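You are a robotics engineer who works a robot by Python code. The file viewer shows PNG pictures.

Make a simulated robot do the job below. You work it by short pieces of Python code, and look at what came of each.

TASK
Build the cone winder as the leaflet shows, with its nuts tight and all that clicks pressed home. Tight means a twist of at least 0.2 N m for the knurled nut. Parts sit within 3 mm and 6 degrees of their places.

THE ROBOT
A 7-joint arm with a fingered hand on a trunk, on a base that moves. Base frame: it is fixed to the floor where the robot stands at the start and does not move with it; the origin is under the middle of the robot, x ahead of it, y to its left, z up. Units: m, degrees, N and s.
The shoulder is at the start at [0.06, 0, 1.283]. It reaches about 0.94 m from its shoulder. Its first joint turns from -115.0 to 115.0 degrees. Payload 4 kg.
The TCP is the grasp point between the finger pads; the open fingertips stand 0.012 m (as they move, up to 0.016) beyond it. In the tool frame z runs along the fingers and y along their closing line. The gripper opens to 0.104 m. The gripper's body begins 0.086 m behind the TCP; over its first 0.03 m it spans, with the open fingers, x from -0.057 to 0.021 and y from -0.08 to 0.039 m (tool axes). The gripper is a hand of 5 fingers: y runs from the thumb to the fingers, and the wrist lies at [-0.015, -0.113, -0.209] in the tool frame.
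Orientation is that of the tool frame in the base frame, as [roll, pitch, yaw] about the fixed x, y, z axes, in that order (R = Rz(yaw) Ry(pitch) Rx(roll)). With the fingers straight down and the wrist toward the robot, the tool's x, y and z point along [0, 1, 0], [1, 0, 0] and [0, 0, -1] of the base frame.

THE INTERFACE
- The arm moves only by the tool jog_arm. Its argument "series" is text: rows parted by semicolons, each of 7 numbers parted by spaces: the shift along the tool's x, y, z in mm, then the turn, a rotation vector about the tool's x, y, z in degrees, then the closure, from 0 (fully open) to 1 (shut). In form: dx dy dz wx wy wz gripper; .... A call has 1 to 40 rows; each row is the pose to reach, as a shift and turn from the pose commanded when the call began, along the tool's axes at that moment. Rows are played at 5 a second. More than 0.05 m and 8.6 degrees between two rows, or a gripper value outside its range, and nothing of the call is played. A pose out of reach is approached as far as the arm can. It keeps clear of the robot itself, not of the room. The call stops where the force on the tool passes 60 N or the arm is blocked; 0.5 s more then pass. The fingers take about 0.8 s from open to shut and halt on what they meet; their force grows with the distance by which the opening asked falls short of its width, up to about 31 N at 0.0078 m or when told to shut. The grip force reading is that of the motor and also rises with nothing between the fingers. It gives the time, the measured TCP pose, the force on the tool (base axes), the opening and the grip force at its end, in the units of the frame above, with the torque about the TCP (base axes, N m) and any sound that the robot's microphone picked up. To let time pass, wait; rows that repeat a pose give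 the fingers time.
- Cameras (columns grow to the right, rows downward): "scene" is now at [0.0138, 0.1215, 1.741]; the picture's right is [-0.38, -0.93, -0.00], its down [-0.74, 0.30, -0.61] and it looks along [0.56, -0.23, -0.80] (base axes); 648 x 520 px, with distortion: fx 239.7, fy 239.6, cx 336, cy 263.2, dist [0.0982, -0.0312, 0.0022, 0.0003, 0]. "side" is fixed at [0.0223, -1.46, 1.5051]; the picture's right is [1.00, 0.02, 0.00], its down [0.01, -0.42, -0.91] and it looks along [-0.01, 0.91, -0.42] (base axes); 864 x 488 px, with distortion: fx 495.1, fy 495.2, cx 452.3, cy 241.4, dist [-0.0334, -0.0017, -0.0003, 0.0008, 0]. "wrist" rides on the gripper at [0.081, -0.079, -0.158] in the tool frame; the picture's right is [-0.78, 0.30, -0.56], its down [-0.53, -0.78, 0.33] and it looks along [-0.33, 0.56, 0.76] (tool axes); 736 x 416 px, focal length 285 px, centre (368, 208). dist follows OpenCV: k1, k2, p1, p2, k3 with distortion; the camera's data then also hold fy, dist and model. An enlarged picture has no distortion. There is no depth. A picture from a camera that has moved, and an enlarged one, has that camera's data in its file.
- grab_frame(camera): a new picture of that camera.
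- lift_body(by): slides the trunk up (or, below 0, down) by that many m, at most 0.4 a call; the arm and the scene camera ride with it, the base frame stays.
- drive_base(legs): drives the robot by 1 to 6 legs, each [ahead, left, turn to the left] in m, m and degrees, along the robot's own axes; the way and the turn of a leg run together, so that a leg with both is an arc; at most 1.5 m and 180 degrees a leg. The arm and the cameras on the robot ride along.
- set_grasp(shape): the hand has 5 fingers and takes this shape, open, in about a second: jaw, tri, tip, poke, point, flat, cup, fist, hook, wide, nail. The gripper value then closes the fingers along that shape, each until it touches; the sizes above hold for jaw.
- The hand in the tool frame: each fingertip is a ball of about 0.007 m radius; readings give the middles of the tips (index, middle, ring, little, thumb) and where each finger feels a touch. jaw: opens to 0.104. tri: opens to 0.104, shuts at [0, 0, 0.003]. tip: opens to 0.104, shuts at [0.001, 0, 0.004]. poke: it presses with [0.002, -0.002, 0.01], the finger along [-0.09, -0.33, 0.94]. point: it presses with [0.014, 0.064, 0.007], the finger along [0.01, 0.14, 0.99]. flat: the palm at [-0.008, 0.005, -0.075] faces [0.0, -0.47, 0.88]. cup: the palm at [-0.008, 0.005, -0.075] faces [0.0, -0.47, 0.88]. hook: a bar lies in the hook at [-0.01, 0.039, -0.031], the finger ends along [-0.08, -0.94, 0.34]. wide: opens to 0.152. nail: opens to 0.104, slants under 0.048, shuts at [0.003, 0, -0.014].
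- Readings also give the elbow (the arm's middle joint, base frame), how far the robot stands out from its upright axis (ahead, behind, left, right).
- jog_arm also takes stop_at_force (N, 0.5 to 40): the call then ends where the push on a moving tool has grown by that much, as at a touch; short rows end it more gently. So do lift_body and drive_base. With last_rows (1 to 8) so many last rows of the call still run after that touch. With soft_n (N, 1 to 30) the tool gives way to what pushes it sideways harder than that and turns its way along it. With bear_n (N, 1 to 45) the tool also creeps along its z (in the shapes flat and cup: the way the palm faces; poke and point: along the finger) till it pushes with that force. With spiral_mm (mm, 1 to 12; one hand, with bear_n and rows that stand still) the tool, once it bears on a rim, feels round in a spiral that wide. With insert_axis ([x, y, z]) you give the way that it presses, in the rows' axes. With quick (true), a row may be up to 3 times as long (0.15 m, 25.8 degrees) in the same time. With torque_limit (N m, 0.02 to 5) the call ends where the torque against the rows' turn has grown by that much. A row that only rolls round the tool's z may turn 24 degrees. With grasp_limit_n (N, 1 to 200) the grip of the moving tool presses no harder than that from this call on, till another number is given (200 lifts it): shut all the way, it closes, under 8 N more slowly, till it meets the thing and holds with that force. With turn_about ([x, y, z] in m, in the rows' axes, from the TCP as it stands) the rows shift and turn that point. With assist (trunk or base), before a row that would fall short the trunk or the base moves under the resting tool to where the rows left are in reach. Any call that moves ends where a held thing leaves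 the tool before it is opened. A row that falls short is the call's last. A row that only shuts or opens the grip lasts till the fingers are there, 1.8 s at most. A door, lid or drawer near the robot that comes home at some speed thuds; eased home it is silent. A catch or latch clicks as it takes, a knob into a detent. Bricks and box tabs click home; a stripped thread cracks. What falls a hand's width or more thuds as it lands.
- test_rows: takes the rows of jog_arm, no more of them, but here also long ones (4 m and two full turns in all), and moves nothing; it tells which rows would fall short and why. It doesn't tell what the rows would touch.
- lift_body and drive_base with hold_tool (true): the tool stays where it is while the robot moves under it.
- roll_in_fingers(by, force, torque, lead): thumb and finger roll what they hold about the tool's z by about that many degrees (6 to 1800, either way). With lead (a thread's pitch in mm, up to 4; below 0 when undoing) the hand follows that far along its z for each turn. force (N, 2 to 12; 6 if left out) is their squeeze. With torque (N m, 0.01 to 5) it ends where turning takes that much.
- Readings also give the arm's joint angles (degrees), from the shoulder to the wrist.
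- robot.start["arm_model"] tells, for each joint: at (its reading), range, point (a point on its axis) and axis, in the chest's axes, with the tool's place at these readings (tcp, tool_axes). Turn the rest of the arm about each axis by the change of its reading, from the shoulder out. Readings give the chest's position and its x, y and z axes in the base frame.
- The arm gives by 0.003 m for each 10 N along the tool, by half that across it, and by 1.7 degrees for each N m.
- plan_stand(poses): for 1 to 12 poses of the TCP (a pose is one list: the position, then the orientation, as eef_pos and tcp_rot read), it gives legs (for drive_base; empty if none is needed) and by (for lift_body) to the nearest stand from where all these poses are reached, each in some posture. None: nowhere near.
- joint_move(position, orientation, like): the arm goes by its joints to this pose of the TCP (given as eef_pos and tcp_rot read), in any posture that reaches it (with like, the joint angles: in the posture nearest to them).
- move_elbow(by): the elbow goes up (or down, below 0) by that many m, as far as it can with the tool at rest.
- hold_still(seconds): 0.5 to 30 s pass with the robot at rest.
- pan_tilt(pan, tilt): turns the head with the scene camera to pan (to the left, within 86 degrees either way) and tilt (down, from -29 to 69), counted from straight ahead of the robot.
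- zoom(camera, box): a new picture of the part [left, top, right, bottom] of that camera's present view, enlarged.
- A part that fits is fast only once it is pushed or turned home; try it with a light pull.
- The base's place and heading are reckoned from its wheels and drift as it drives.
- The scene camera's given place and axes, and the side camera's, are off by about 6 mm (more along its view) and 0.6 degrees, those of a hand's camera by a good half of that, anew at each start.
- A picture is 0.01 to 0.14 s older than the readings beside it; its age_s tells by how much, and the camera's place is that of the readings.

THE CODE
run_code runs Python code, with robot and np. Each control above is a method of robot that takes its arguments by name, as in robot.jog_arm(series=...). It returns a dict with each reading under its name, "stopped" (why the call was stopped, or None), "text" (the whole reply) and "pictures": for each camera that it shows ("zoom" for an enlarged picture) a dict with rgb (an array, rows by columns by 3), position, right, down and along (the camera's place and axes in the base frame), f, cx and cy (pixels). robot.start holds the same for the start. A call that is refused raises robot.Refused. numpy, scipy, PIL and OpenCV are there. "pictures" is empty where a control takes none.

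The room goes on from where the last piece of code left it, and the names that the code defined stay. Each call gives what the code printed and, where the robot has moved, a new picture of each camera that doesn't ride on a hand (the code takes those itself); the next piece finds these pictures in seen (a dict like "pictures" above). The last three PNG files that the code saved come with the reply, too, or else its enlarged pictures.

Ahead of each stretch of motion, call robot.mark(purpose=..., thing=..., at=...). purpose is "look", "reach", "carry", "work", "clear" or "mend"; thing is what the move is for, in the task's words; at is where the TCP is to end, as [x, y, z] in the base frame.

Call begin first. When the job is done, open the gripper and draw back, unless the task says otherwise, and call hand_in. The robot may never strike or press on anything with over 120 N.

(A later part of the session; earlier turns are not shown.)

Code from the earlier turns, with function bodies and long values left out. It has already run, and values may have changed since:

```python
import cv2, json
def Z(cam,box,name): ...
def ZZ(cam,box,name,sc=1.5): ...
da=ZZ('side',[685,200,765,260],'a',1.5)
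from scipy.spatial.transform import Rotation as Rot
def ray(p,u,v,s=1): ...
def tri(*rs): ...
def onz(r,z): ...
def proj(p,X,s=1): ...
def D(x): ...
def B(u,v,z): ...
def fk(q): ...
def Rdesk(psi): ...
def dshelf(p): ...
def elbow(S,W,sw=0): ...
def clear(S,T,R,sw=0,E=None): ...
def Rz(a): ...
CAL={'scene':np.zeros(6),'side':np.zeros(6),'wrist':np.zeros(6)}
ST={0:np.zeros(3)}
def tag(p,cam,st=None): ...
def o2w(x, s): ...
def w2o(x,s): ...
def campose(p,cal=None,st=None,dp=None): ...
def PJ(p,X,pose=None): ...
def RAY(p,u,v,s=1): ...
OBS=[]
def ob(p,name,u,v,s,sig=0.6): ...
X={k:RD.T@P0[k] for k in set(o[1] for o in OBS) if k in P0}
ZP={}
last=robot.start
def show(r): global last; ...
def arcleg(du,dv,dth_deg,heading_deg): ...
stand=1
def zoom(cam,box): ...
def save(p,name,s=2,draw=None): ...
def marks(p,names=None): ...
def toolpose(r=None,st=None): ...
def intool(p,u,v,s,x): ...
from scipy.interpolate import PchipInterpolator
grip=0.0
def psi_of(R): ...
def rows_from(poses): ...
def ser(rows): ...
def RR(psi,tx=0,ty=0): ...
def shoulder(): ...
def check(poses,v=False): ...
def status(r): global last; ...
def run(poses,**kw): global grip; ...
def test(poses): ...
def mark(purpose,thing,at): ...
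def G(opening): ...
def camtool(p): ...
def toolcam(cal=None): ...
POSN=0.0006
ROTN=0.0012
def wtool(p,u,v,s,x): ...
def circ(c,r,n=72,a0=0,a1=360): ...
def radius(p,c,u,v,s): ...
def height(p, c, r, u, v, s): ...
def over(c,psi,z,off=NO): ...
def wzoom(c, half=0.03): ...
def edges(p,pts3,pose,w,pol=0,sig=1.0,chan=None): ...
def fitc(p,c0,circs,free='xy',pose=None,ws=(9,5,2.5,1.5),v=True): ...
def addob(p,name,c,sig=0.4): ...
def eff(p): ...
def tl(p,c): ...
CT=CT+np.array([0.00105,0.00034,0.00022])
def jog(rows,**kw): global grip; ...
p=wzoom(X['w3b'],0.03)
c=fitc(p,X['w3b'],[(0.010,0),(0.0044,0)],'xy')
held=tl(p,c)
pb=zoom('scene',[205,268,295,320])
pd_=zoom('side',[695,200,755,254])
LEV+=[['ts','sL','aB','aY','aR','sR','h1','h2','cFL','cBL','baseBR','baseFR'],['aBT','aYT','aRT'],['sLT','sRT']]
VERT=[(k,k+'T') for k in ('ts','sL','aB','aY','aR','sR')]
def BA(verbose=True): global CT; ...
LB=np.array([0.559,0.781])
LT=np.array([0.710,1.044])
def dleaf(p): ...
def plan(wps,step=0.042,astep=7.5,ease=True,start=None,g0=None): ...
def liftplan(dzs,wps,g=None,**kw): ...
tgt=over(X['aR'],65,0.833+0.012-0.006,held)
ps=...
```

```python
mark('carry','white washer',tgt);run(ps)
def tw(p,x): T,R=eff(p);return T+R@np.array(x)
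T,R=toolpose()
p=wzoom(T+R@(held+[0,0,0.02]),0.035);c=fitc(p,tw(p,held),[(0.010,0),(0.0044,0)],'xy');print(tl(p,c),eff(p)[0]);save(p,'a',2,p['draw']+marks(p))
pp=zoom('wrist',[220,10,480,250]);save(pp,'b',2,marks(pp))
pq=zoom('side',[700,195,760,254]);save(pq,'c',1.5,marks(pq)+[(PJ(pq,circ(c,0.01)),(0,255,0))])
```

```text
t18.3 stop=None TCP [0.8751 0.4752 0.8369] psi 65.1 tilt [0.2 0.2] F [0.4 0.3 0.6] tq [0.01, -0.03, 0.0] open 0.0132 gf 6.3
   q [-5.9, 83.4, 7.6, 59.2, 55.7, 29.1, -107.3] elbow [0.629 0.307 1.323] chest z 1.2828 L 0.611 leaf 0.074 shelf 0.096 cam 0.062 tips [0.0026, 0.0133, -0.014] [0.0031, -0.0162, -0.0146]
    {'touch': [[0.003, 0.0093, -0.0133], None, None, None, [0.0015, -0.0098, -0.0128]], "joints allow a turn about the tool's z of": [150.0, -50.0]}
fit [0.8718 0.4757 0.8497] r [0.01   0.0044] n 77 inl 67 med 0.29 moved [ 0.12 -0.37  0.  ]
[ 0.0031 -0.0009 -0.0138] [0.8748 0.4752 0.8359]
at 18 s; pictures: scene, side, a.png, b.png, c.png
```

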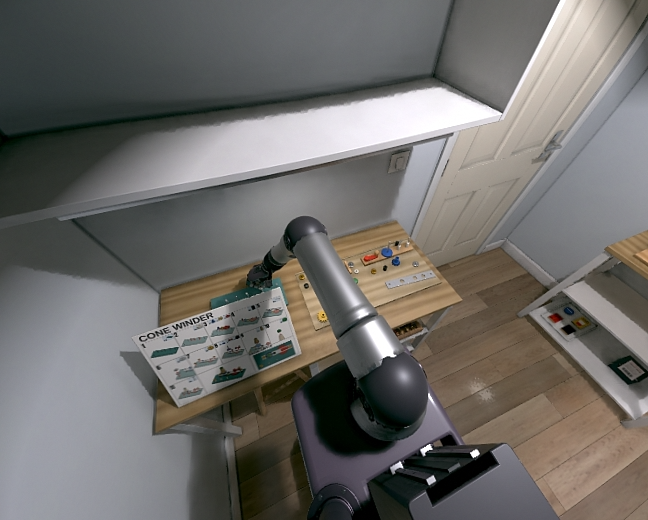

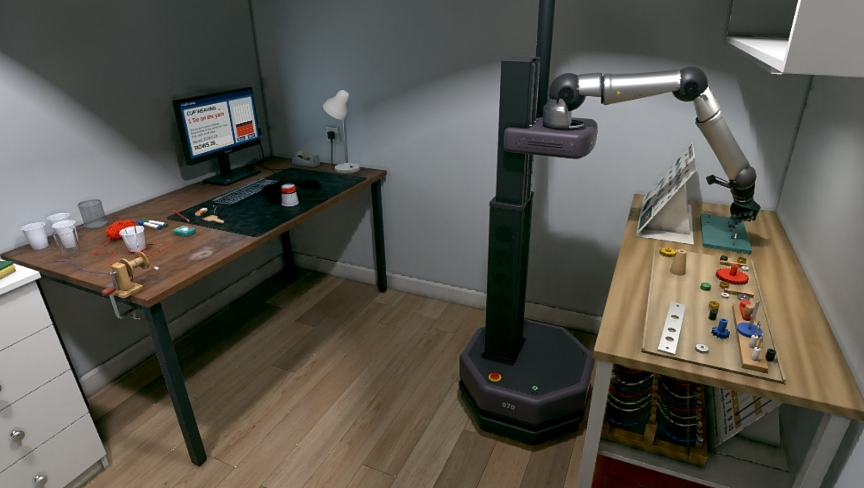

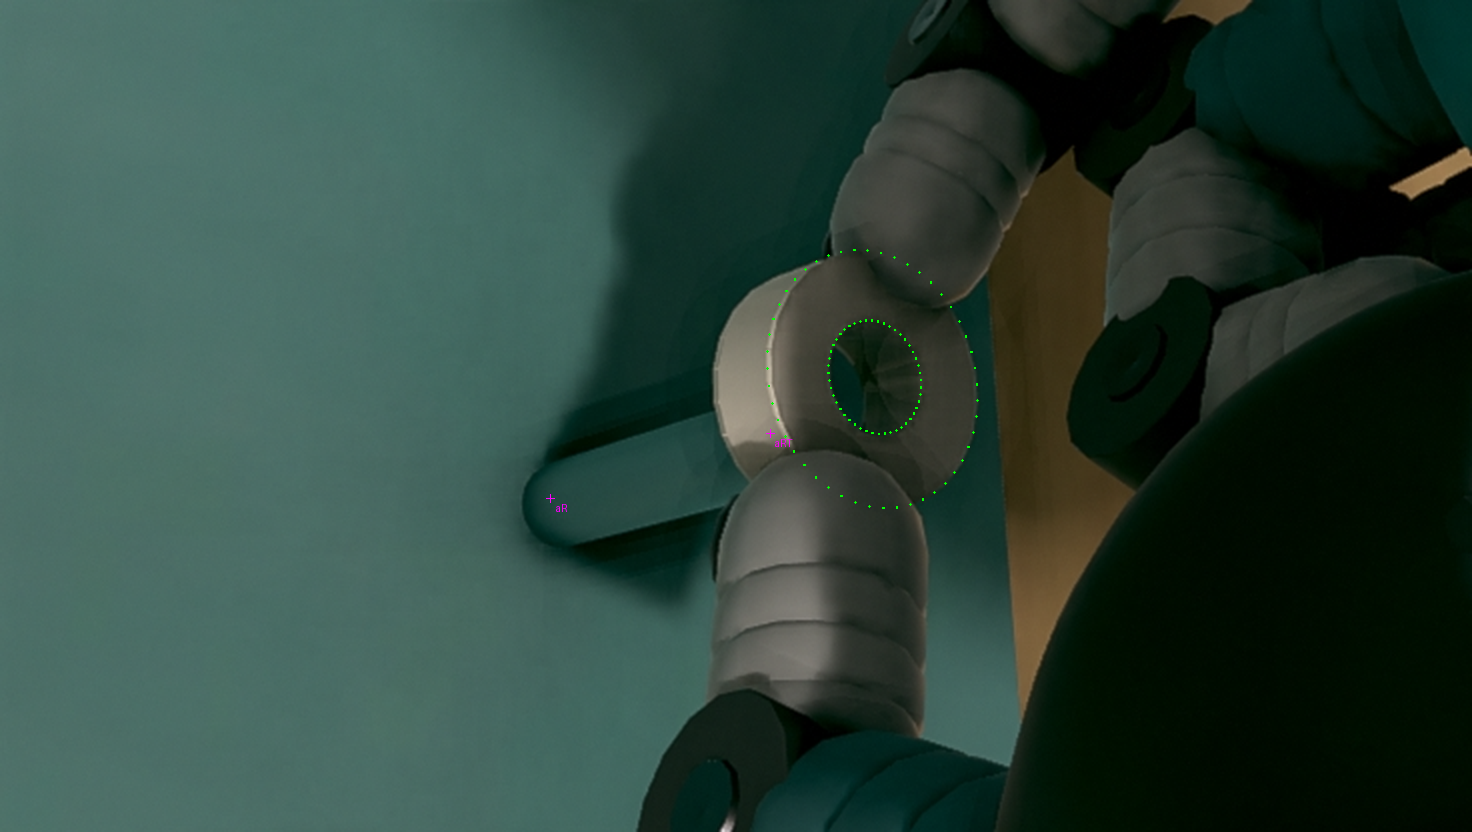

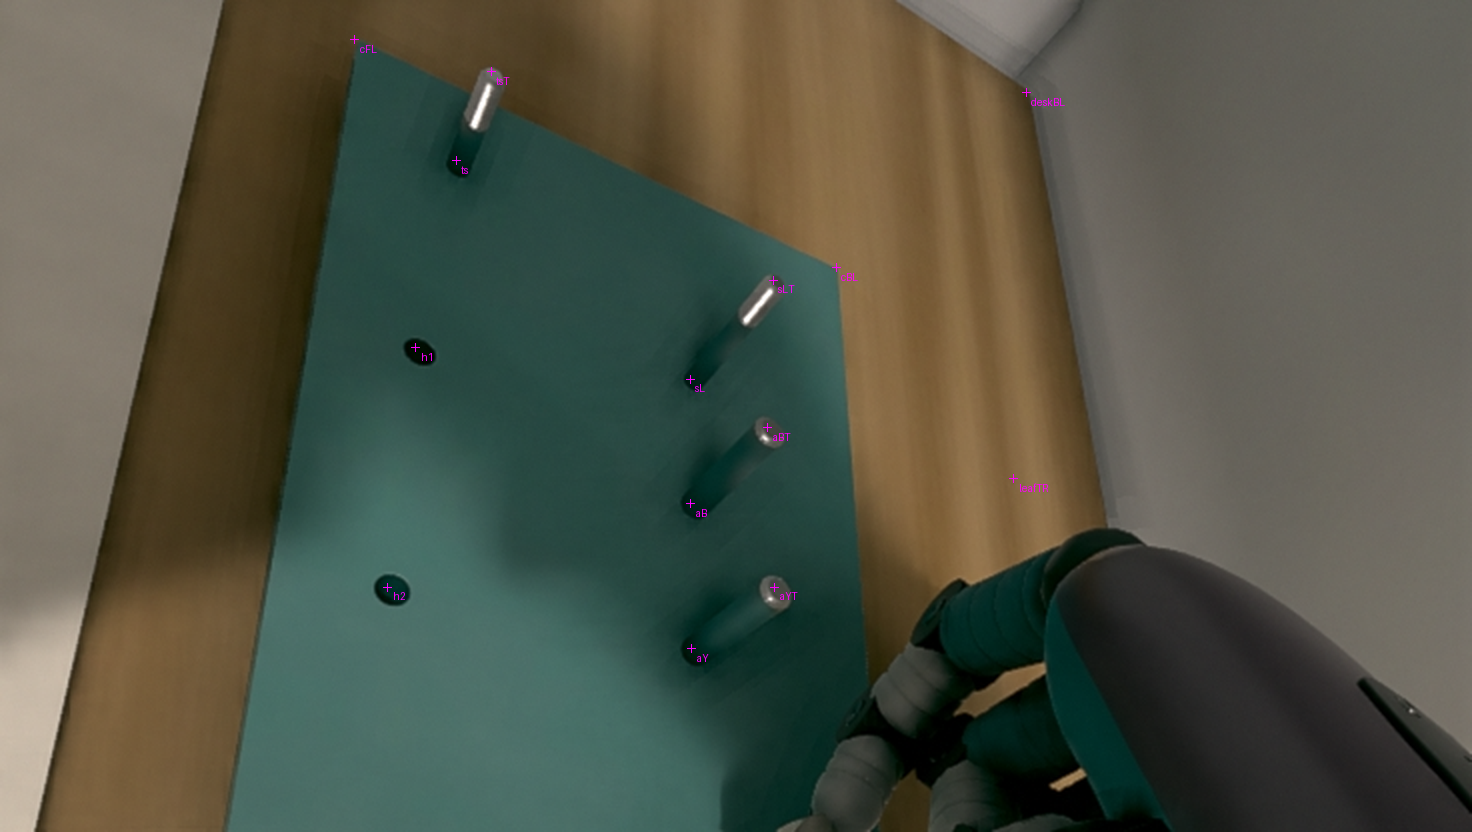

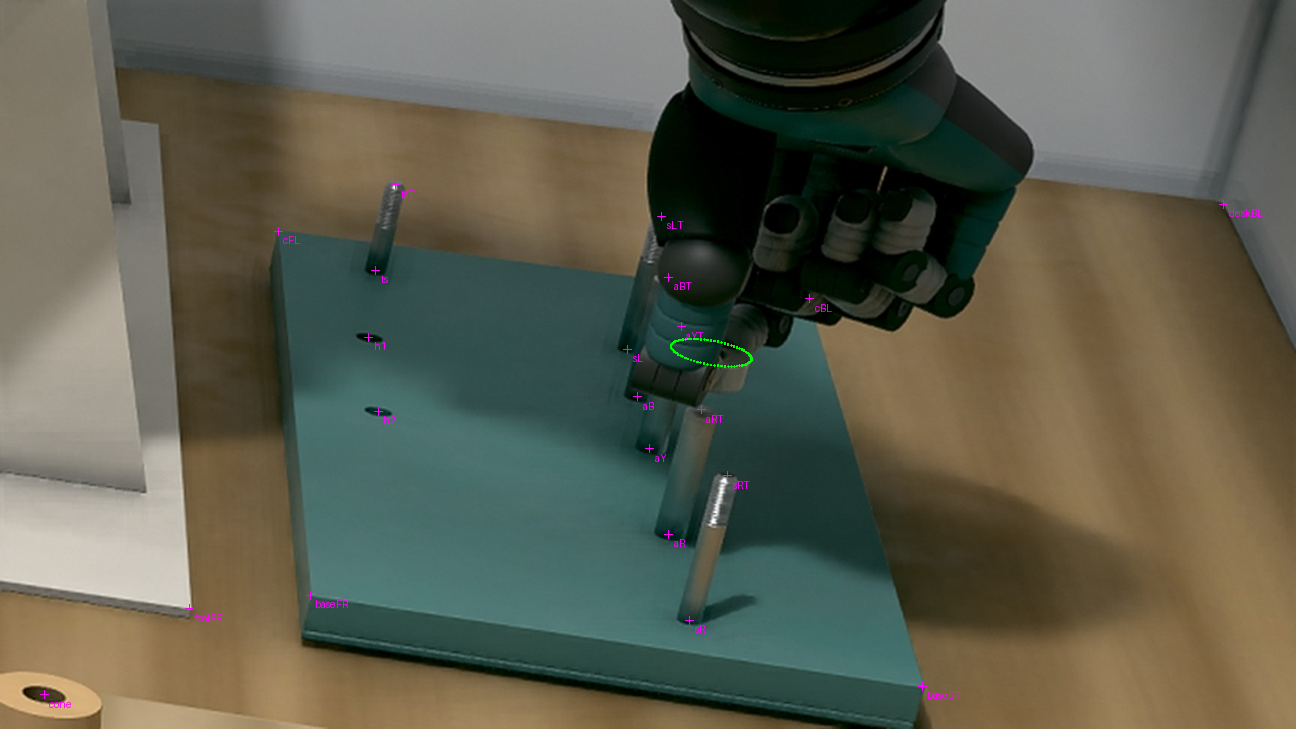

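```python
for k in ('h1','h2'):
    q=wzoom(X[k],0.02);cc=fitc(q,X[k],[(0.0035,0)],'xyr');addob(q,k,cc,0.5)
for k,uv in {'cFL':(357,41),'cBL':(838,268),'ts':(459,165),'aB':(696,505),'aY':(697,651),'aYT':(777,590),'aBT':(770,430),'sLT':(775,282),'tsT':(492,75)}.items(): ob(pp,k,*uv,2,0.8)
ob(p,'aR',562,503,2,1.0)
pr=zoom('wrist',[215,290,439,416]);save(pr,'a',2,marks(pr))
pr2=zoom('wrist',[320,130,444,200]);save(pr2,'b',2,marks(pr2))
```

```text
fit [0.8023 0.6018 0.7945] r [0.0036] n 48 inl 48 med 0.21 moved [ 0.87 -0.73  0.  ]
fit [0.8019 0.5398 0.7945] r [0.0036] n 48 inl 48 med 0.13 moved [ 0.87 -0.39  0.  ]
at 18 s; pictures: a.png, b.png
```

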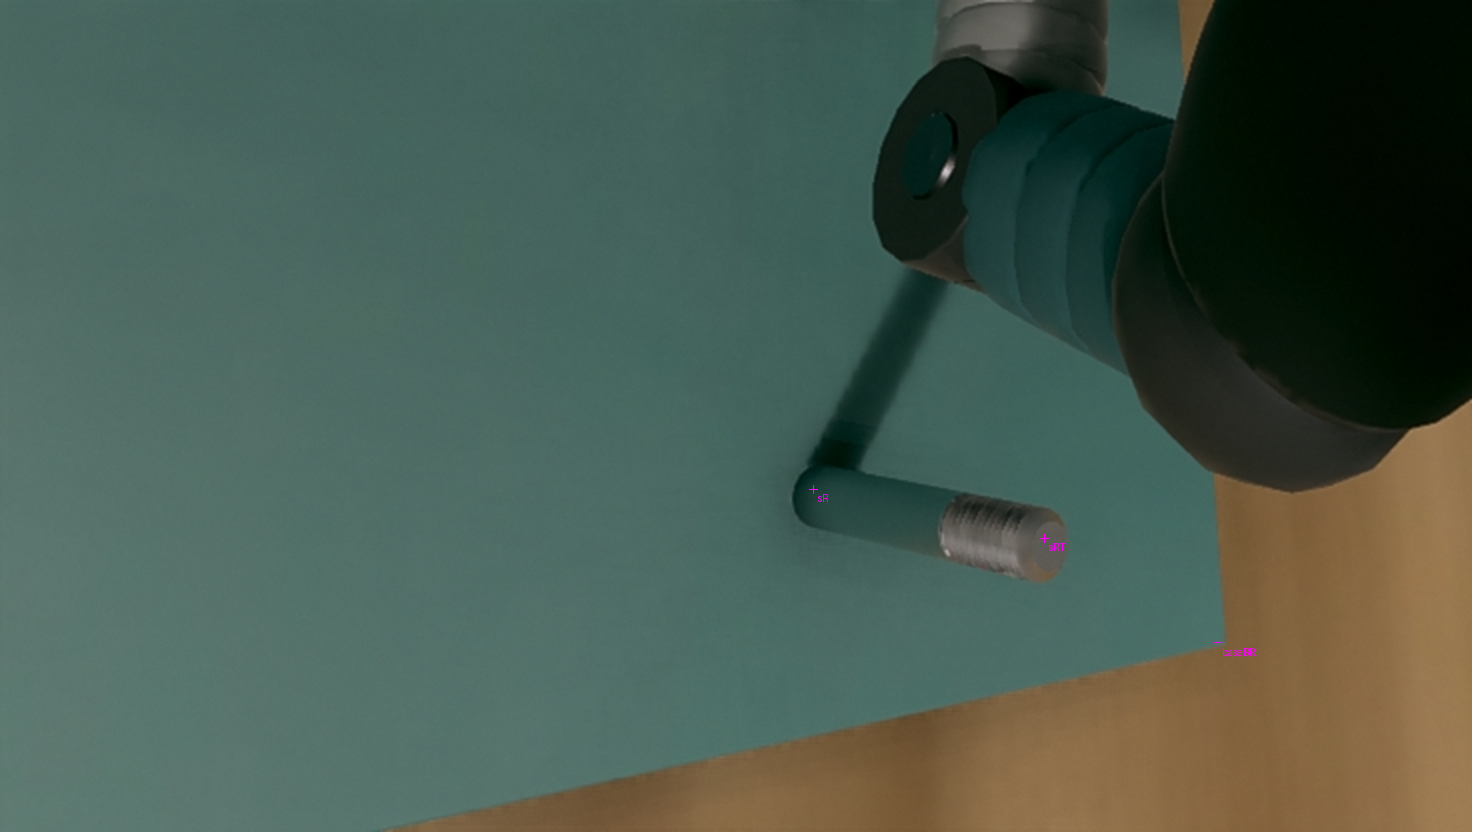

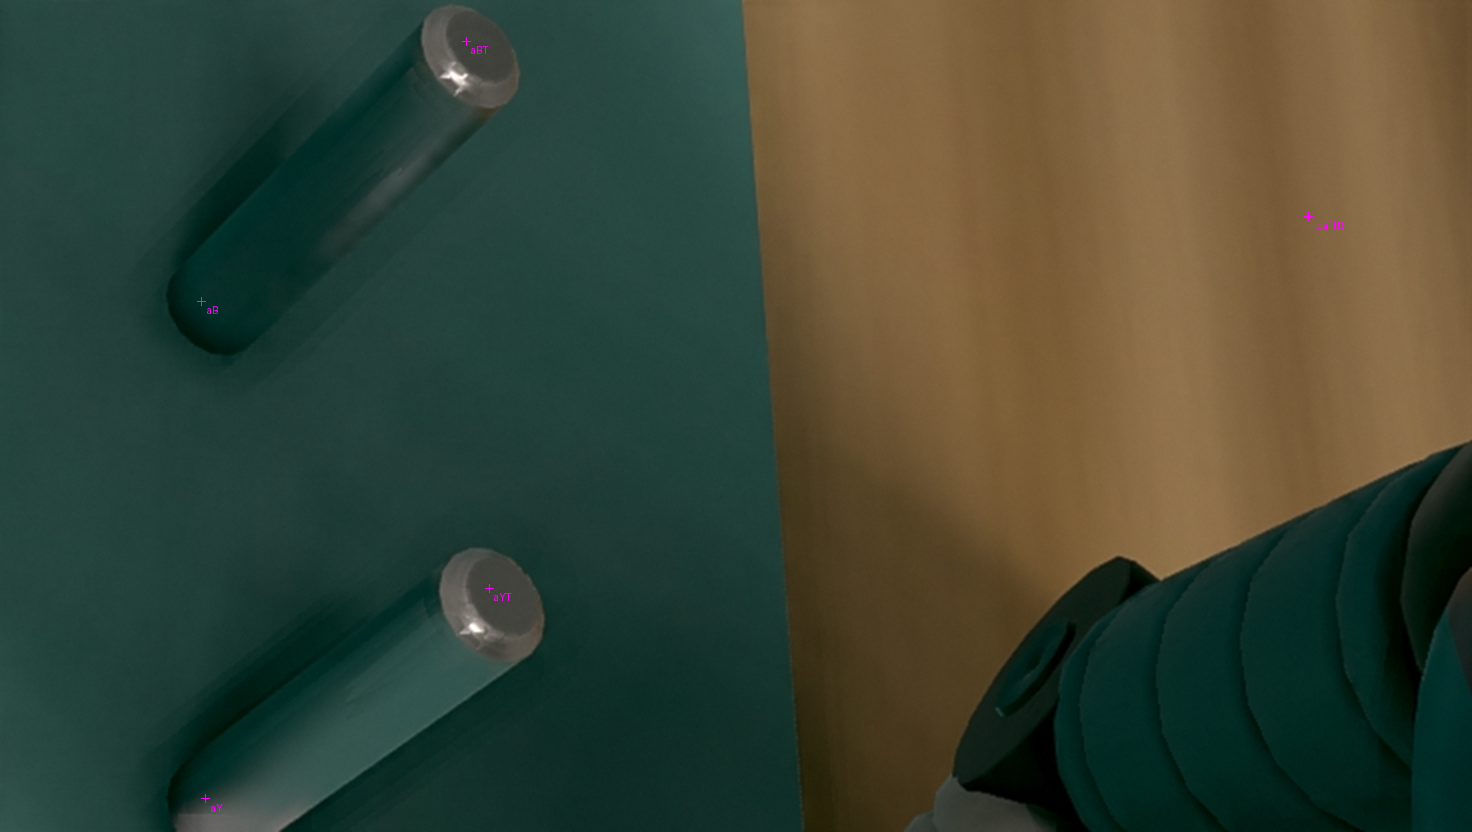

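```python
OBS[:]=[o for o in OBS if not(o[0] is pp and o[1] in('aB','aBT','aYT'))]
for k,uv in {'sR':(820,496),'sRT':(1050,546),'baseBR':(1225,645)}.items(): ob(pr,k,*uv,2,0.8)
for k,uv in {'aBT':(478,48),'aYT':(502,597),'aB':(214,307)}.items(): ob(pr2,k,*uv,2,0.8)
BA()
for k in ['ts','tsT','h1','h2','sL','sLT','aB','aBT','aY','aYT','aR','aRT','sR','sRT','cFL','cBL','baseBR','baseFR']: print(k,X[k])
def line(a,b,n=40,m=0.03): s=np.linspace(m,1-m,n)[:,None];return np.array(a)*(1-s)+np.array(b)*s
def basecurves(extra=()):
    cs=[line(X['cFL'],X['cBL']),line(X['cBL'],X['baseBR'],70),line(X['baseBR'],X['baseFR'])]
    cs+=[circ(X[k],0.0036,24) for k in HOLES]
    return cs+list(extra)
HOLES=['h1','h2']
HANDPOLY=np.array([[372,150],[400,150],[470,150],[560,200],[640,280],[736,270],[736,416],[505,416],[470,345],[400,372],[335,360],[335,215]],np.float32)
def handfree(p,q):
    full=np.c_[368+(q[:,0]-p['cx'])/p['f']*284.6,208+(q[:,1]-p['cy'])/p['f']*284.6]
    return np.array([cv2.pointPolygonTest(HANDPOLY,(float(a),float(b)),False)<0 for a,b in full])
def tiles(n=3):
    out=[]
    for y in (0,139,277):
        for x in (120,330):
            out.append(zoom('wrist',[x,y,x+246,y+139]))
    return out
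def reg(pics,curves,ws=(10,5,2.5,1.5),v=True):
    """small correction of the wrist camera's pose so that the model's edges lie on the pictures' edges"""
    dp=np.zeros(6);pri=np.array([.001]*3+[.002]*3)
    for w_ in ws:
        pose=campose(pics[0],dp=dp);E=[]
        for p in pics:
            for cv_ in curves:
                if ((cv_-pose[0])@pose[1][:,2]).min()<0.02: continue
                e=edges(p,cv_,pose,w_);ok=e[2]&handfree(p,e[0])&(e[3]>0.2)
                if ok.sum()>2: E.append((p,cv_[ok],e[0][ok],e[1][ok]))
        def res(x):
            pose=campose(pics[0],dp=x)
            return np.r_[np.concatenate([np.sum((PJ(p,c_,pose)-q)*n,1) for p,c_,q,n in E]),0.8*x/pri]
        s=least_squares(res,dp,x_scale=1e-4,loss='cauchy',f_scale=max(0.5,w_/5));dp=s.x
    e=s.fun[:-6]
    if v: print('reg dp',np.round(dp[:3]*1e3,2),np.round(np.degrees(dp[3:]),3),'n',len(e),'inl',int((np.abs(e)<0.8).sum()),'med %.2f'%np.median(np.abs(e)))
    return dp
tl_=tiles();dp=reg(tl_,basecurves())
p['dp']=dp;p['draw']=[]
c=fitc(p,tw(p,held),[(0.010,0),(0.0044,0)],'xy');print('held',tl(p,c),'err',(c-X['aR'])*1000)
cc=fitc(p,c,[(0.010,0),(0.0044,0)],'xyz')
print(PJ(p,X['aR'])*2)
```

```text
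rms 0.45 bad []
wrist [-3.3  -3.89 -0.23] [-0.532 -0.163 -0.442] stand [ 0.0007 -0.0009 -0.007 ] dp mm 0.34 deg 0.058
ts [0.8068 0.6626 0.7947]
tsT [0.8068 0.6626 0.8235]
h1 [0.8022 0.6015 0.7947]
h2 [0.8017 0.5396 0.7947]
sL [0.8743 0.6214 0.7947]
sLT [0.8742 0.6214 0.838 ]
aB [0.8741 0.5813 0.7947]
aBT [0.874  0.5813 0.8332]
aY [0.8739 0.5394 0.7947]
aYT [0.8738 0.5394 0.8332]
aR [0.8734 0.4735 0.7947]
aRT [0.8734 0.4735 0.8332]
sR [0.873  0.4114 0.7947]
sRT [0.873  0.4114 0.8381]
cFL [0.7799 0.6884 0.7947]
cBL [0.93   0.6887 0.7946]
baseBR [0.9271 0.3892 0.7946]
baseFR [0.7775 0.39   0.7946]
reg dp [-1.02 -0.9  -0.38] [-0.152  0.254 -0.2  ] n 150 inl 149 med 0.23
fit [0.8713 0.4759 0.8501] r [0.01   0.0044] n 80 inl 67 med 0.26 moved [ 0.13 -0.38  0.  ]
held [ 0.0031 -0.0009 -0.0138] err [-2.0771  2.3475 55.3956]
fit [0.8721 0.4761 0.8492] r [0.01   0.0044] n 86 inl 65 med 0.41 moved [ 0.75  0.19 -0.99]
[557.9162 505.1302]
at 18 s; pictures: 075_zoom.png, 076_zoom.png, 077_zoom.png
```

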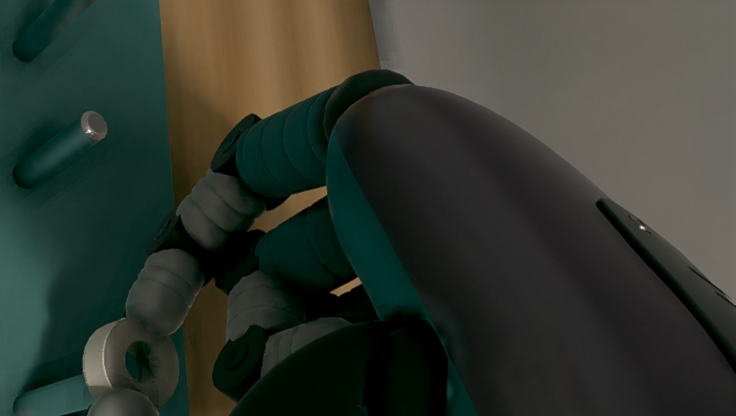

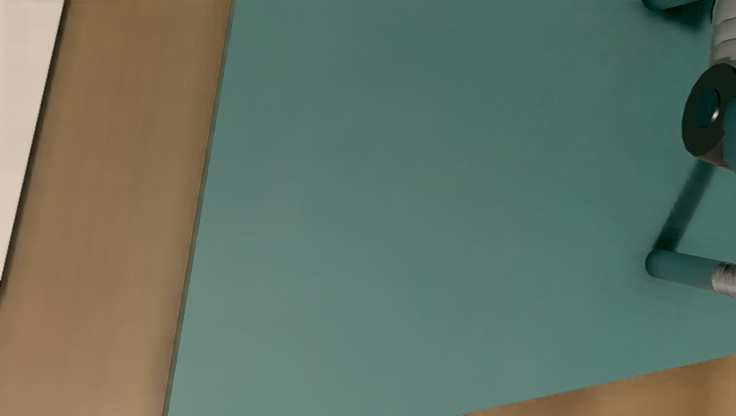

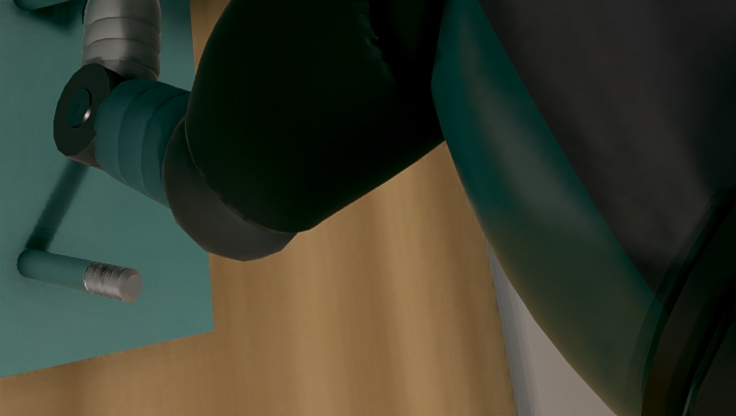

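```python
def down(corr,dzs,g=None,**kw):
    """corr: world xy correction (m), done in the first row; dzs: depths in mm, straight down in the world"""
    T,R=toolpose();g=grip if g is None else g
    rows=[np.r_[R.T@np.array([corr[0]*1000,corr[1]*1000,-dz]),0,0,0,g] for dz in dzs]
    return jog(rows,**kw)
mark('carry','white washer',(0.876,0.473,0.812))
r=down((0.0017,-0.0022),[3,6,9,12,16,20,24],stop_at_force=4)
T,R=toolpose();p=wzoom(T+R@(held+[0,0,0.01]),0.03);save(p,'a',1.5,marks(p,['aR','aRT']))
```

```text
t20.2 stop=None TCP [0.8763 0.4721 0.8126] psi 65.1 tilt [0.2 0.2] F [-0.9 -0.   1. ] tq [0.05, -0.02, 0.02] open 0.0132 gf 6.4
   q [-5.6, 87.2, 7.9, 55.6, 55.2, 29.2, -107.7] elbow [0.636 0.304 1.3  ] chest z 1.2828 L 0.621 leaf 0.066 shelf 0.105 cam 0.075 tips [0.0035, 0.013, -0.0128] [0.0016, -0.0159, -0.0155]
    {'touch': [[0.0043, 0.0094, -0.0129], None, None, None, [0.0016, -0.0104, -0.0129]], "joints allow a turn about the tool's z of": [150.0, -40.0]}
at 20 s; pictures: scene, side, a.png
```

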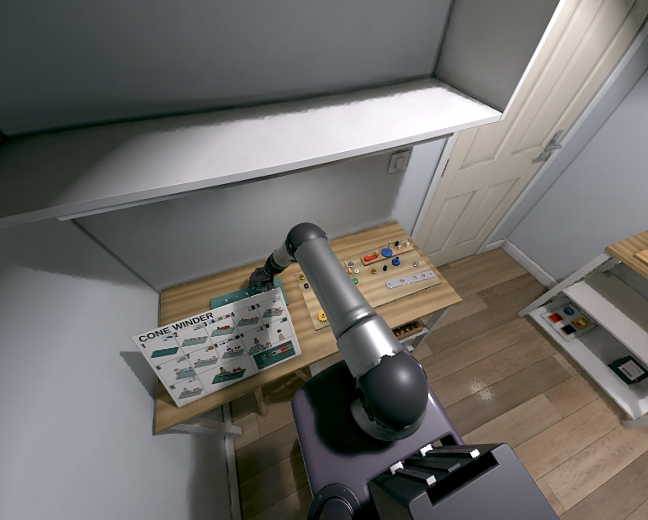

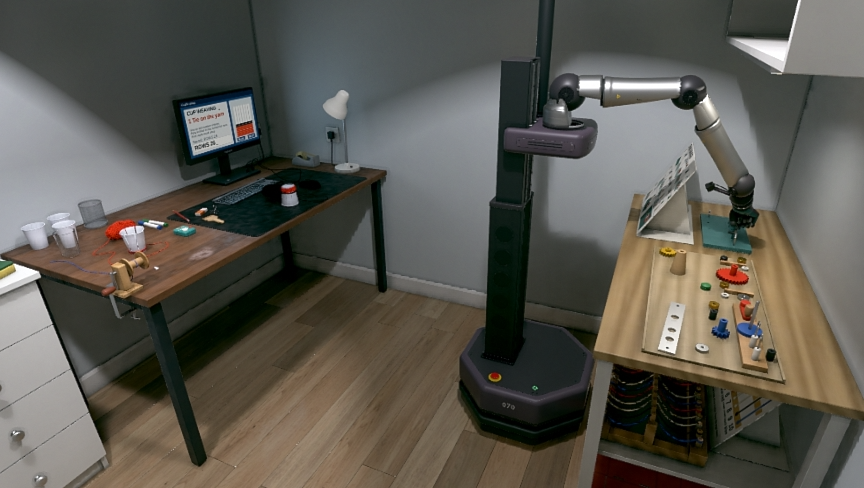

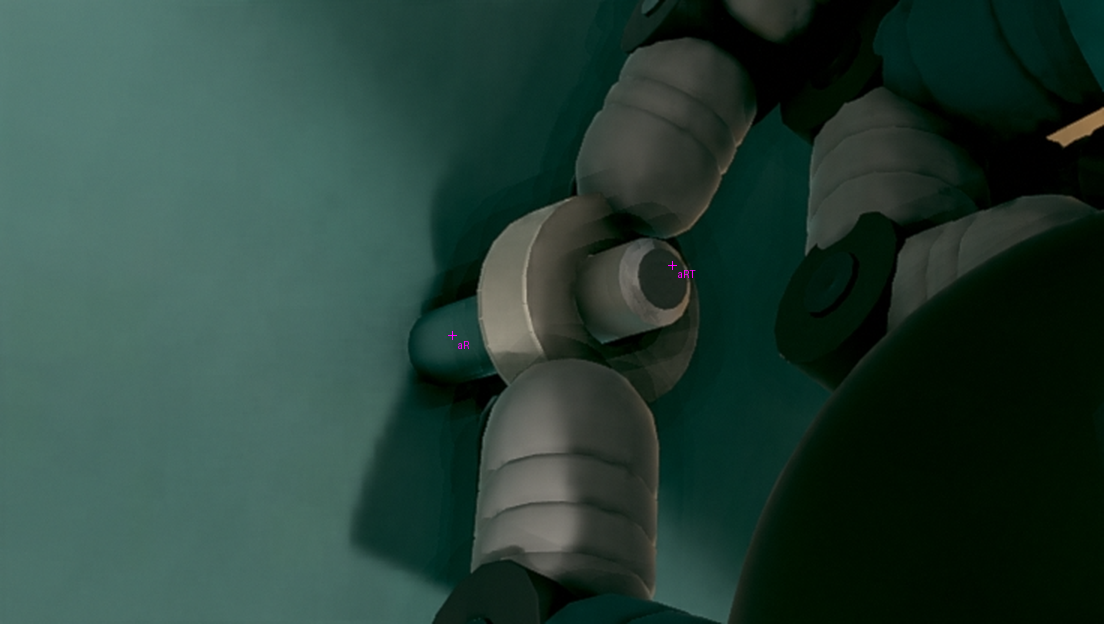

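```python
ob(p,'aRT',663,279,1.5,1.0)
def leave(gopen,dzs,wps,**kw):
    T,R=toolpose();return [(T,R,gopen)]+liftplan(dzs,wps,g=gopen,**kw)
g=G(0.031);tgt=over(X['w2'],25,0.85,np.zeros(3))
ps=leave(g,[0.012,0.032],[(0.874,0.44,0.866,65,g),(0.868,0.33,0.872,62,g),(0.84,0.14,0.868,36,g),tgt+(g,)]);check(ps)
mark('clear','white washer',(0.876,0.472,0.845));run(ps[:3]) if False else None
mark('reach','second white washer',tgt);run(ps)
status(robot.set_grasp(shape='tip'));grip=0.0
p=wzoom(X['w2'],0.04);c=fitc(p,X['w2'],[(0.010,0),(0.0044,0)],'xy');save(p,'a',1.5,p['draw']+marks(p));print(tl(p,c))
pq=zoom('side',[700,195,760,254]);save(pq,'b',1)
```

```text
rows 15 Lmax 0.621  forearm-leaflet 0.062  shelf 0.073  cam 0.051
t25.2 stop=None TCP [0.8208 0.0401 0.849 ] psi 25.0 tilt [-0.  0.] F [-0.2  1.   0.4] tq [-0.01, 0.02, -0.02] open 0.0313 gf 0.0
   q [37.4, 77.4, 6.1, 71.5, 66.9, 28.7, -121.8] elbow [0.558 0.062 1.356] chest z 1.2809 L 0.570 leaf 0.363 shelf 0.142 cam 0.314 tips [0.0015, 0.023, -0.0139] [0.0004, -0.024, -0.0144]
    {"joints allow a turn about the tool's z of": [20.0, -70.0]}
t26.1 stop=None TCP [0.8208 0.0402 0.8491] psi 25.0 tilt [-0.1  0. ] F [-0.4 -0.1  0.1] tq [0.0, -0.01, 0.01] open 0.0995 gf 0.0
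   q [37.4, 77.4, 6.1, 71.5, 67.0, 28.7, -121.8] elbow [0.558 0.062 1.356] chest z 1.2809 L 0.569 leaf 0.363 shelf 0.142 cam 0.314 tips [0.0, 0.0592, 0.0026] [0.0018, -0.0587, 0.0021]
fit [0.8191 0.0404 0.7946] r [0.01   0.0044] n 96 inl 93 med 0.25 moved [-1.37  0.38  0.  ]
[ 0.0007 -0.0009  0.054 ]
at 26 s; pictures: scene, side, a.png, b.png
```

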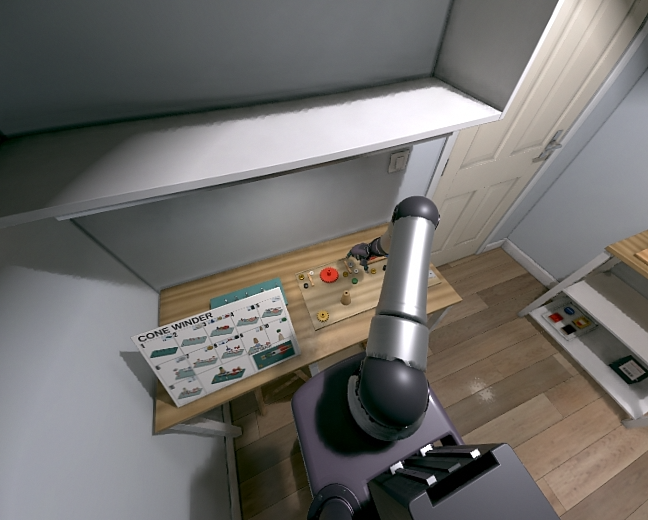

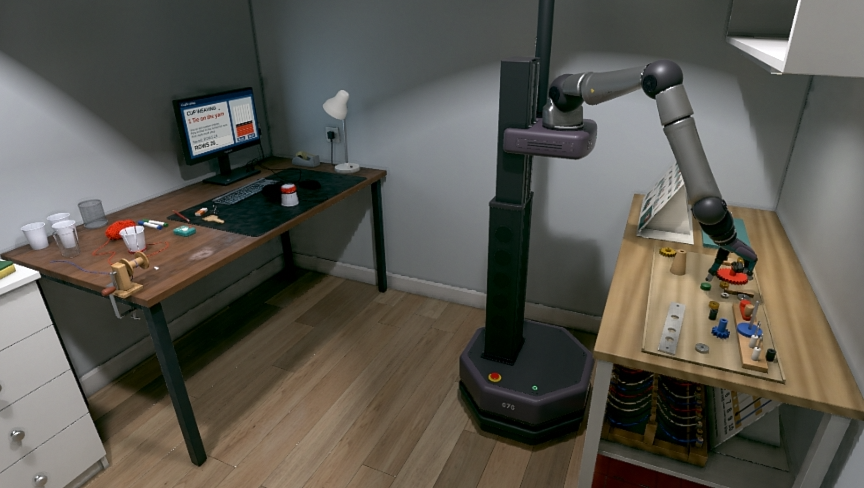

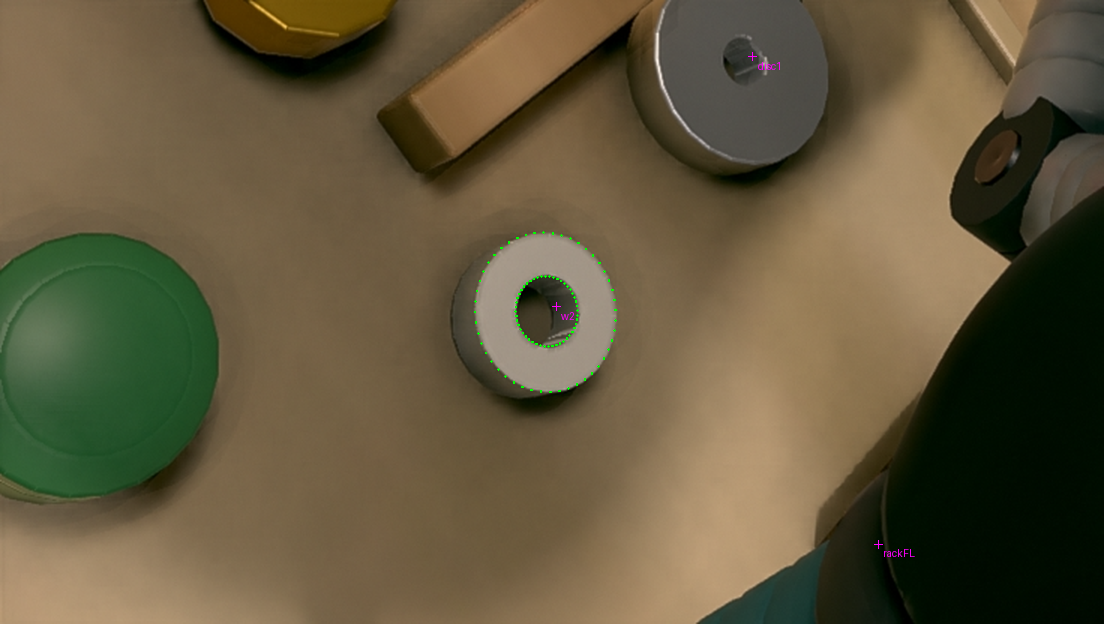

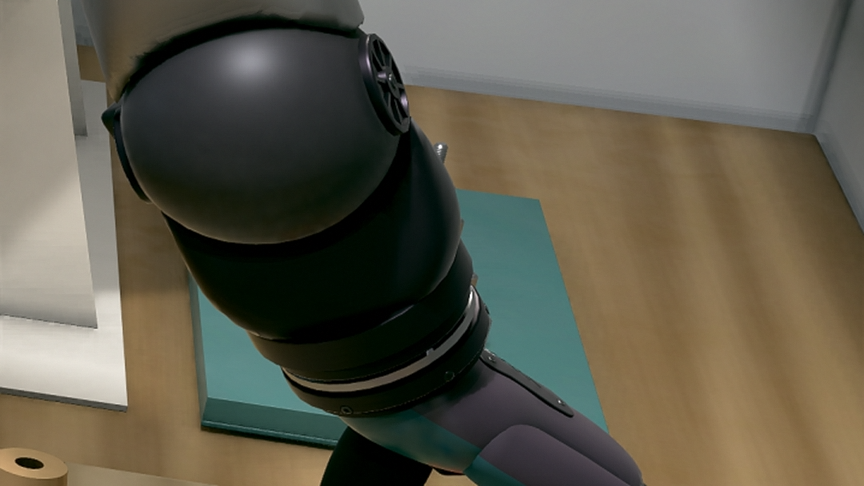

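```python
TO=np.array([0.001,0,0]);d=(tl(p,c)-TO)*1000;g=G(0.030)
mark('reach','second white washer',(c[0],c[1],0.798))
jog([[d[0],d[1],z,0,0,0,g] for z in (6,15,26,35,40)])
p=wzoom(X['w2'],0.035);c=fitc(p,X['w2'],[(0.010,0),(0.0044,0)],'xy');save(p,'a',1.5,p['draw']);print(tl(p,c))
def szoom(c,half=0.06,cam='side'):
    f={'side':495.1,'scene':239.7}[cam];full=robot.grab_frame(camera=cam)['pictures'][cam];tag(full,cam)
    o,Rc=campose(full);d=(np.array(c)-o)@Rc
    q=cv2.projectPoints(d[None],np.zeros(3),np.zeros(3),np.array([[full['f'],0,full['cx']],[0,full.get('fy',full['f']),full['cy']],[0,0,1]]),np.array(full['dist'],float))[0].ravel()
    hh=f*half/d[2];ww=hh*full['rgb'].shape[1]/full['rgb'].shape[0]
    return zoom(cam,[q[0]-ww,q[1]-hh,q[0]+ww,q[1]+hh])
pq=szoom(c+[0,0,0.03],0.07);save(pq,'b',1.2)
pq=szoom(X['aR'],0.06);save(pq,'c',1)
```

```text
t27.6 stop=None TCP [0.8195 0.0404 0.8102] psi 25.0 tilt [-0.1  0. ] F [-1.   0.3  0.1] tq [0.01, 0.0, 0.0] open 0.0302 gf 0.0
   q [37.3, 83.3, 6.1, 66.8, 68.7, 28.5, -124.3] elbow [0.562 0.06  1.322] chest z 1.2805 L 0.584 leaf 0.360 shelf 0.155 cam 0.315 tips [0.0009, 0.0185, 0.003] [-0.0003, -0.023, 0.0024]
    {"joints allow a turn about the tool's z of": [10.0, -60.0]}
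fit [0.8203 0.0402 0.7946] r [0.01   0.0044] n 91 inl 88 med 0.27 moved [-0.13  0.17  0.  ]
[ 0.0009 -0.0001  0.014 ]
at 28 s; pictures: scene, side, a.png, b.png, c.png
```

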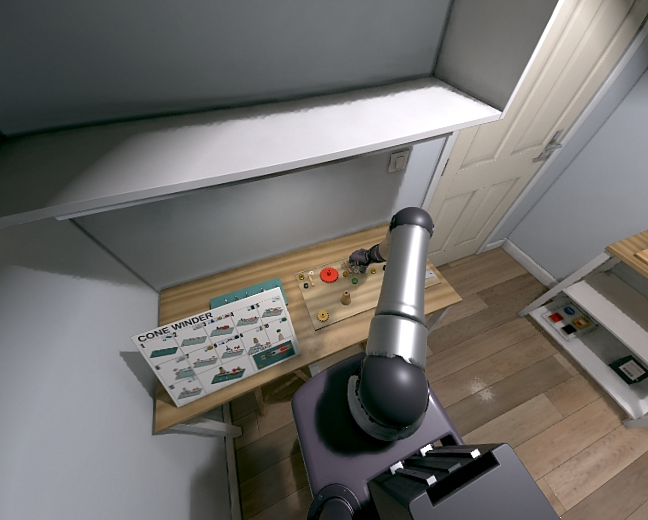

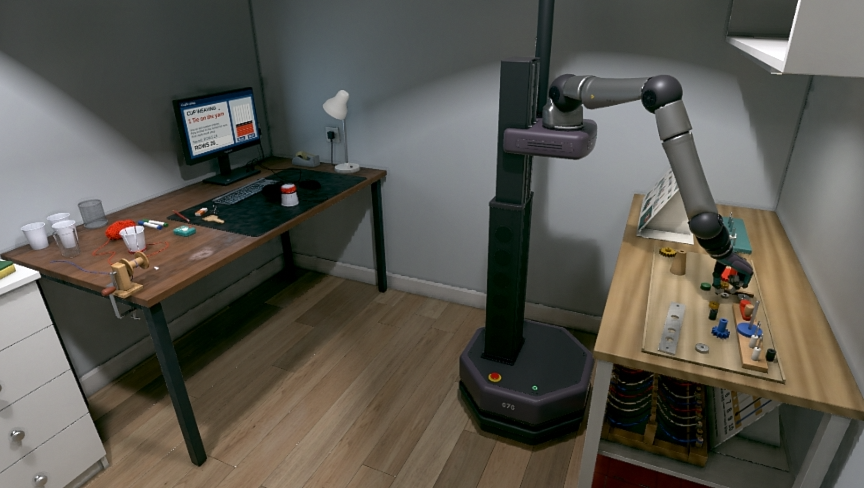

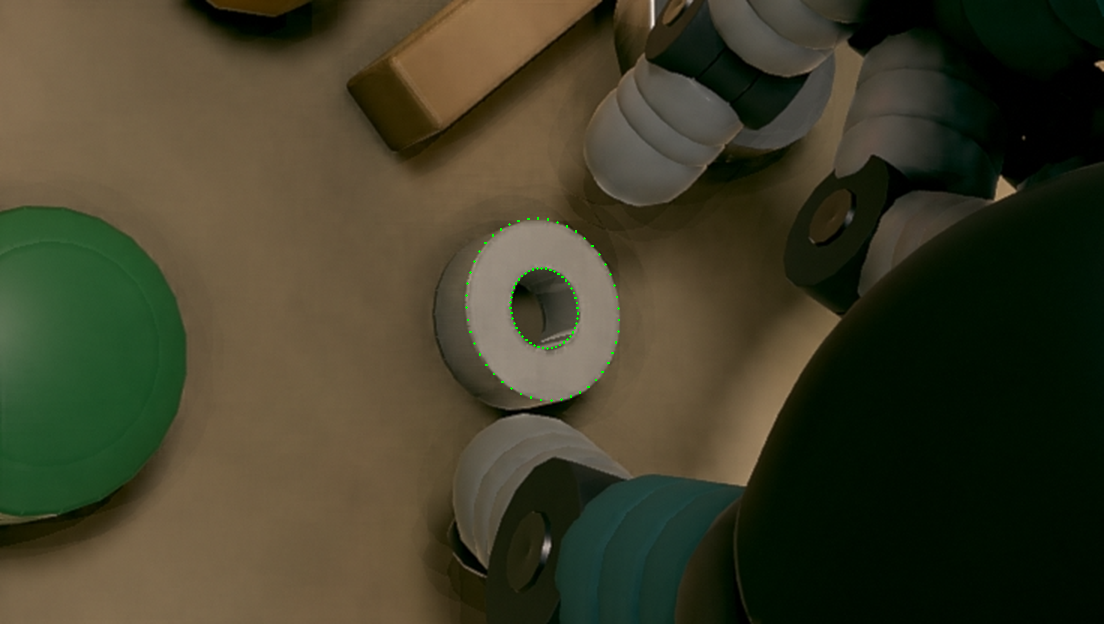

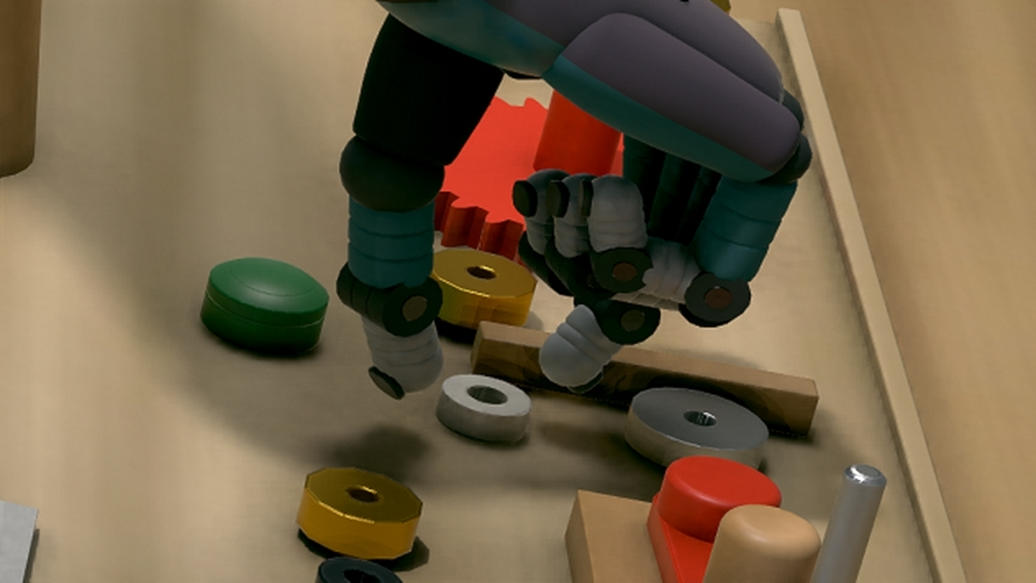

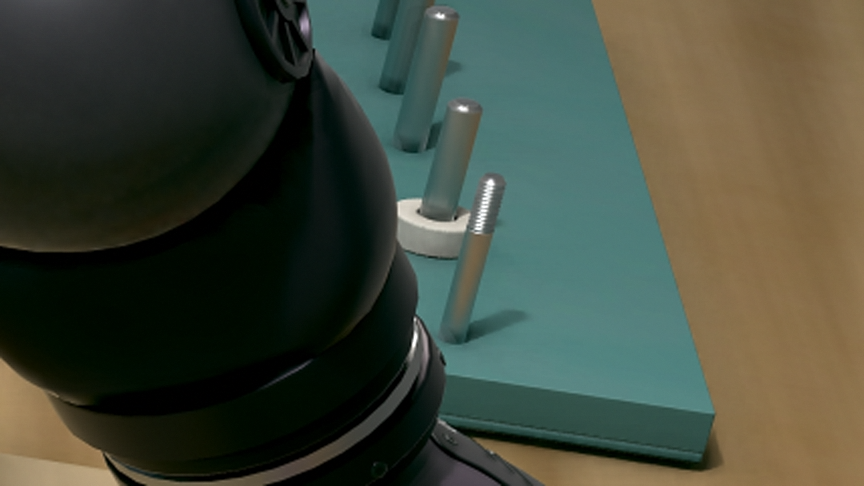

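```python
def mid(): f=np.array(last['fingertips']);return (f[0]+f[4])/2
d=(tl(p,c)-mid()-[0,0.0003,0])*1000;print(d)
jog([[d[0],d[1],4,0,0,0,grip],[d[0],d[1],9,0,0,0,grip]])
jog([[0,0,0,0,0,0,grip]]*3,bear_n=3)
jog([[0,0,0,0,0,0,1]]*1,bear_n=3,grasp_limit_n=6)
p=wzoom(X['w2'],0.03);c=fitc(p,X['w2'],[(0.010,0),(0.0044,0)],'xy');held=tl(p,c);print(held,eff(p)[0]);save(p,'a',1.5,p['draw'])
pq=szoom(c+[0,0,0.01],0.04);save(pq,'b',1.2)
```

```text
[ 0.5906  1.8865 11.3329]
t28.5 stop=None TCP [0.8215 0.0419 0.8003] psi 25.3 tilt [-0.1 -0. ] F [ 0.3 -0.5 -0.8] tq [-0.01, 0.01, 0.04] open 0.0299 gf 0.0
   q [37.1, 84.7, 6.2, 65.5, 68.6, 28.3, -124.3] elbow [0.564 0.056 1.312] chest z 1.2805 L 0.590 leaf 0.359 shelf 0.158 cam 0.315 tips [0.0001, 0.0224, 0.0039] [-0.0003, -0.023, 0.0024]
    {"joints allow a turn about the tool's z of": [10.0, -60.0]}
t29.2 stop=None TCP [0.8227 0.0423 0.8006] psi 25.1 tilt [-0.  0.] F [-0.9  0.2  3.7] tq [0.03, 0.11, -0.02] open 0.0299 gf 0.0
   q [37.1, 84.8, 6.2, 65.3, 68.5, 28.3, -124.1] elbow [0.565 0.059 1.312] chest z 1.2805 L 0.591 leaf 0.357 shelf 0.158 cam 0.314 tips [0.0001, 0.0224, 0.0039] [-0.0003, -0.023, 0.0024]
    {'mean force': [-0.03, -0.1, 1.72], 'touch': [None, None, None, None, [0.0041, -0.0271, 0.0125]], "joints allow a turn about the tool's z of": [10.0, -60.0]}
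t30.3 stop=None TCP [0.8228 0.0422 0.8007] psi 25.1 tilt [-0.1 -0. ] F [ 0.7 -0.2  1.8] tq [0.03, -0.04, 0.01] open 0.0147 gf 5.9
   q [37.2, 84.8, 6.3, 65.4, 68.6, 28.3, -124.3] elbow [0.563 0.058 1.311] chest z 1.2804 L 0.591 leaf 0.358 shelf 0.159 cam 0.314 tips [0.0012, 0.0147, 0.0044] [-0.0008, -0.0152, 0.0026]
    {'touch': [[0.0022, 0.0122, 0.0069], None, None, None, [-0.0005, -0.009, 0.0039]], "joints allow a turn about the tool's z of": [10.0, -60.0]}
fit [0.8209 0.0401 0.7946] r [0.01   0.0044] n 42 inl 23 med 0.70 moved [0.46 0.08 0.  ]
[ 0.0003 -0.0025  0.0043] [0.8233 0.0408 0.7989]
at 30 s; pictures: scene, side, a.png, b.png
```

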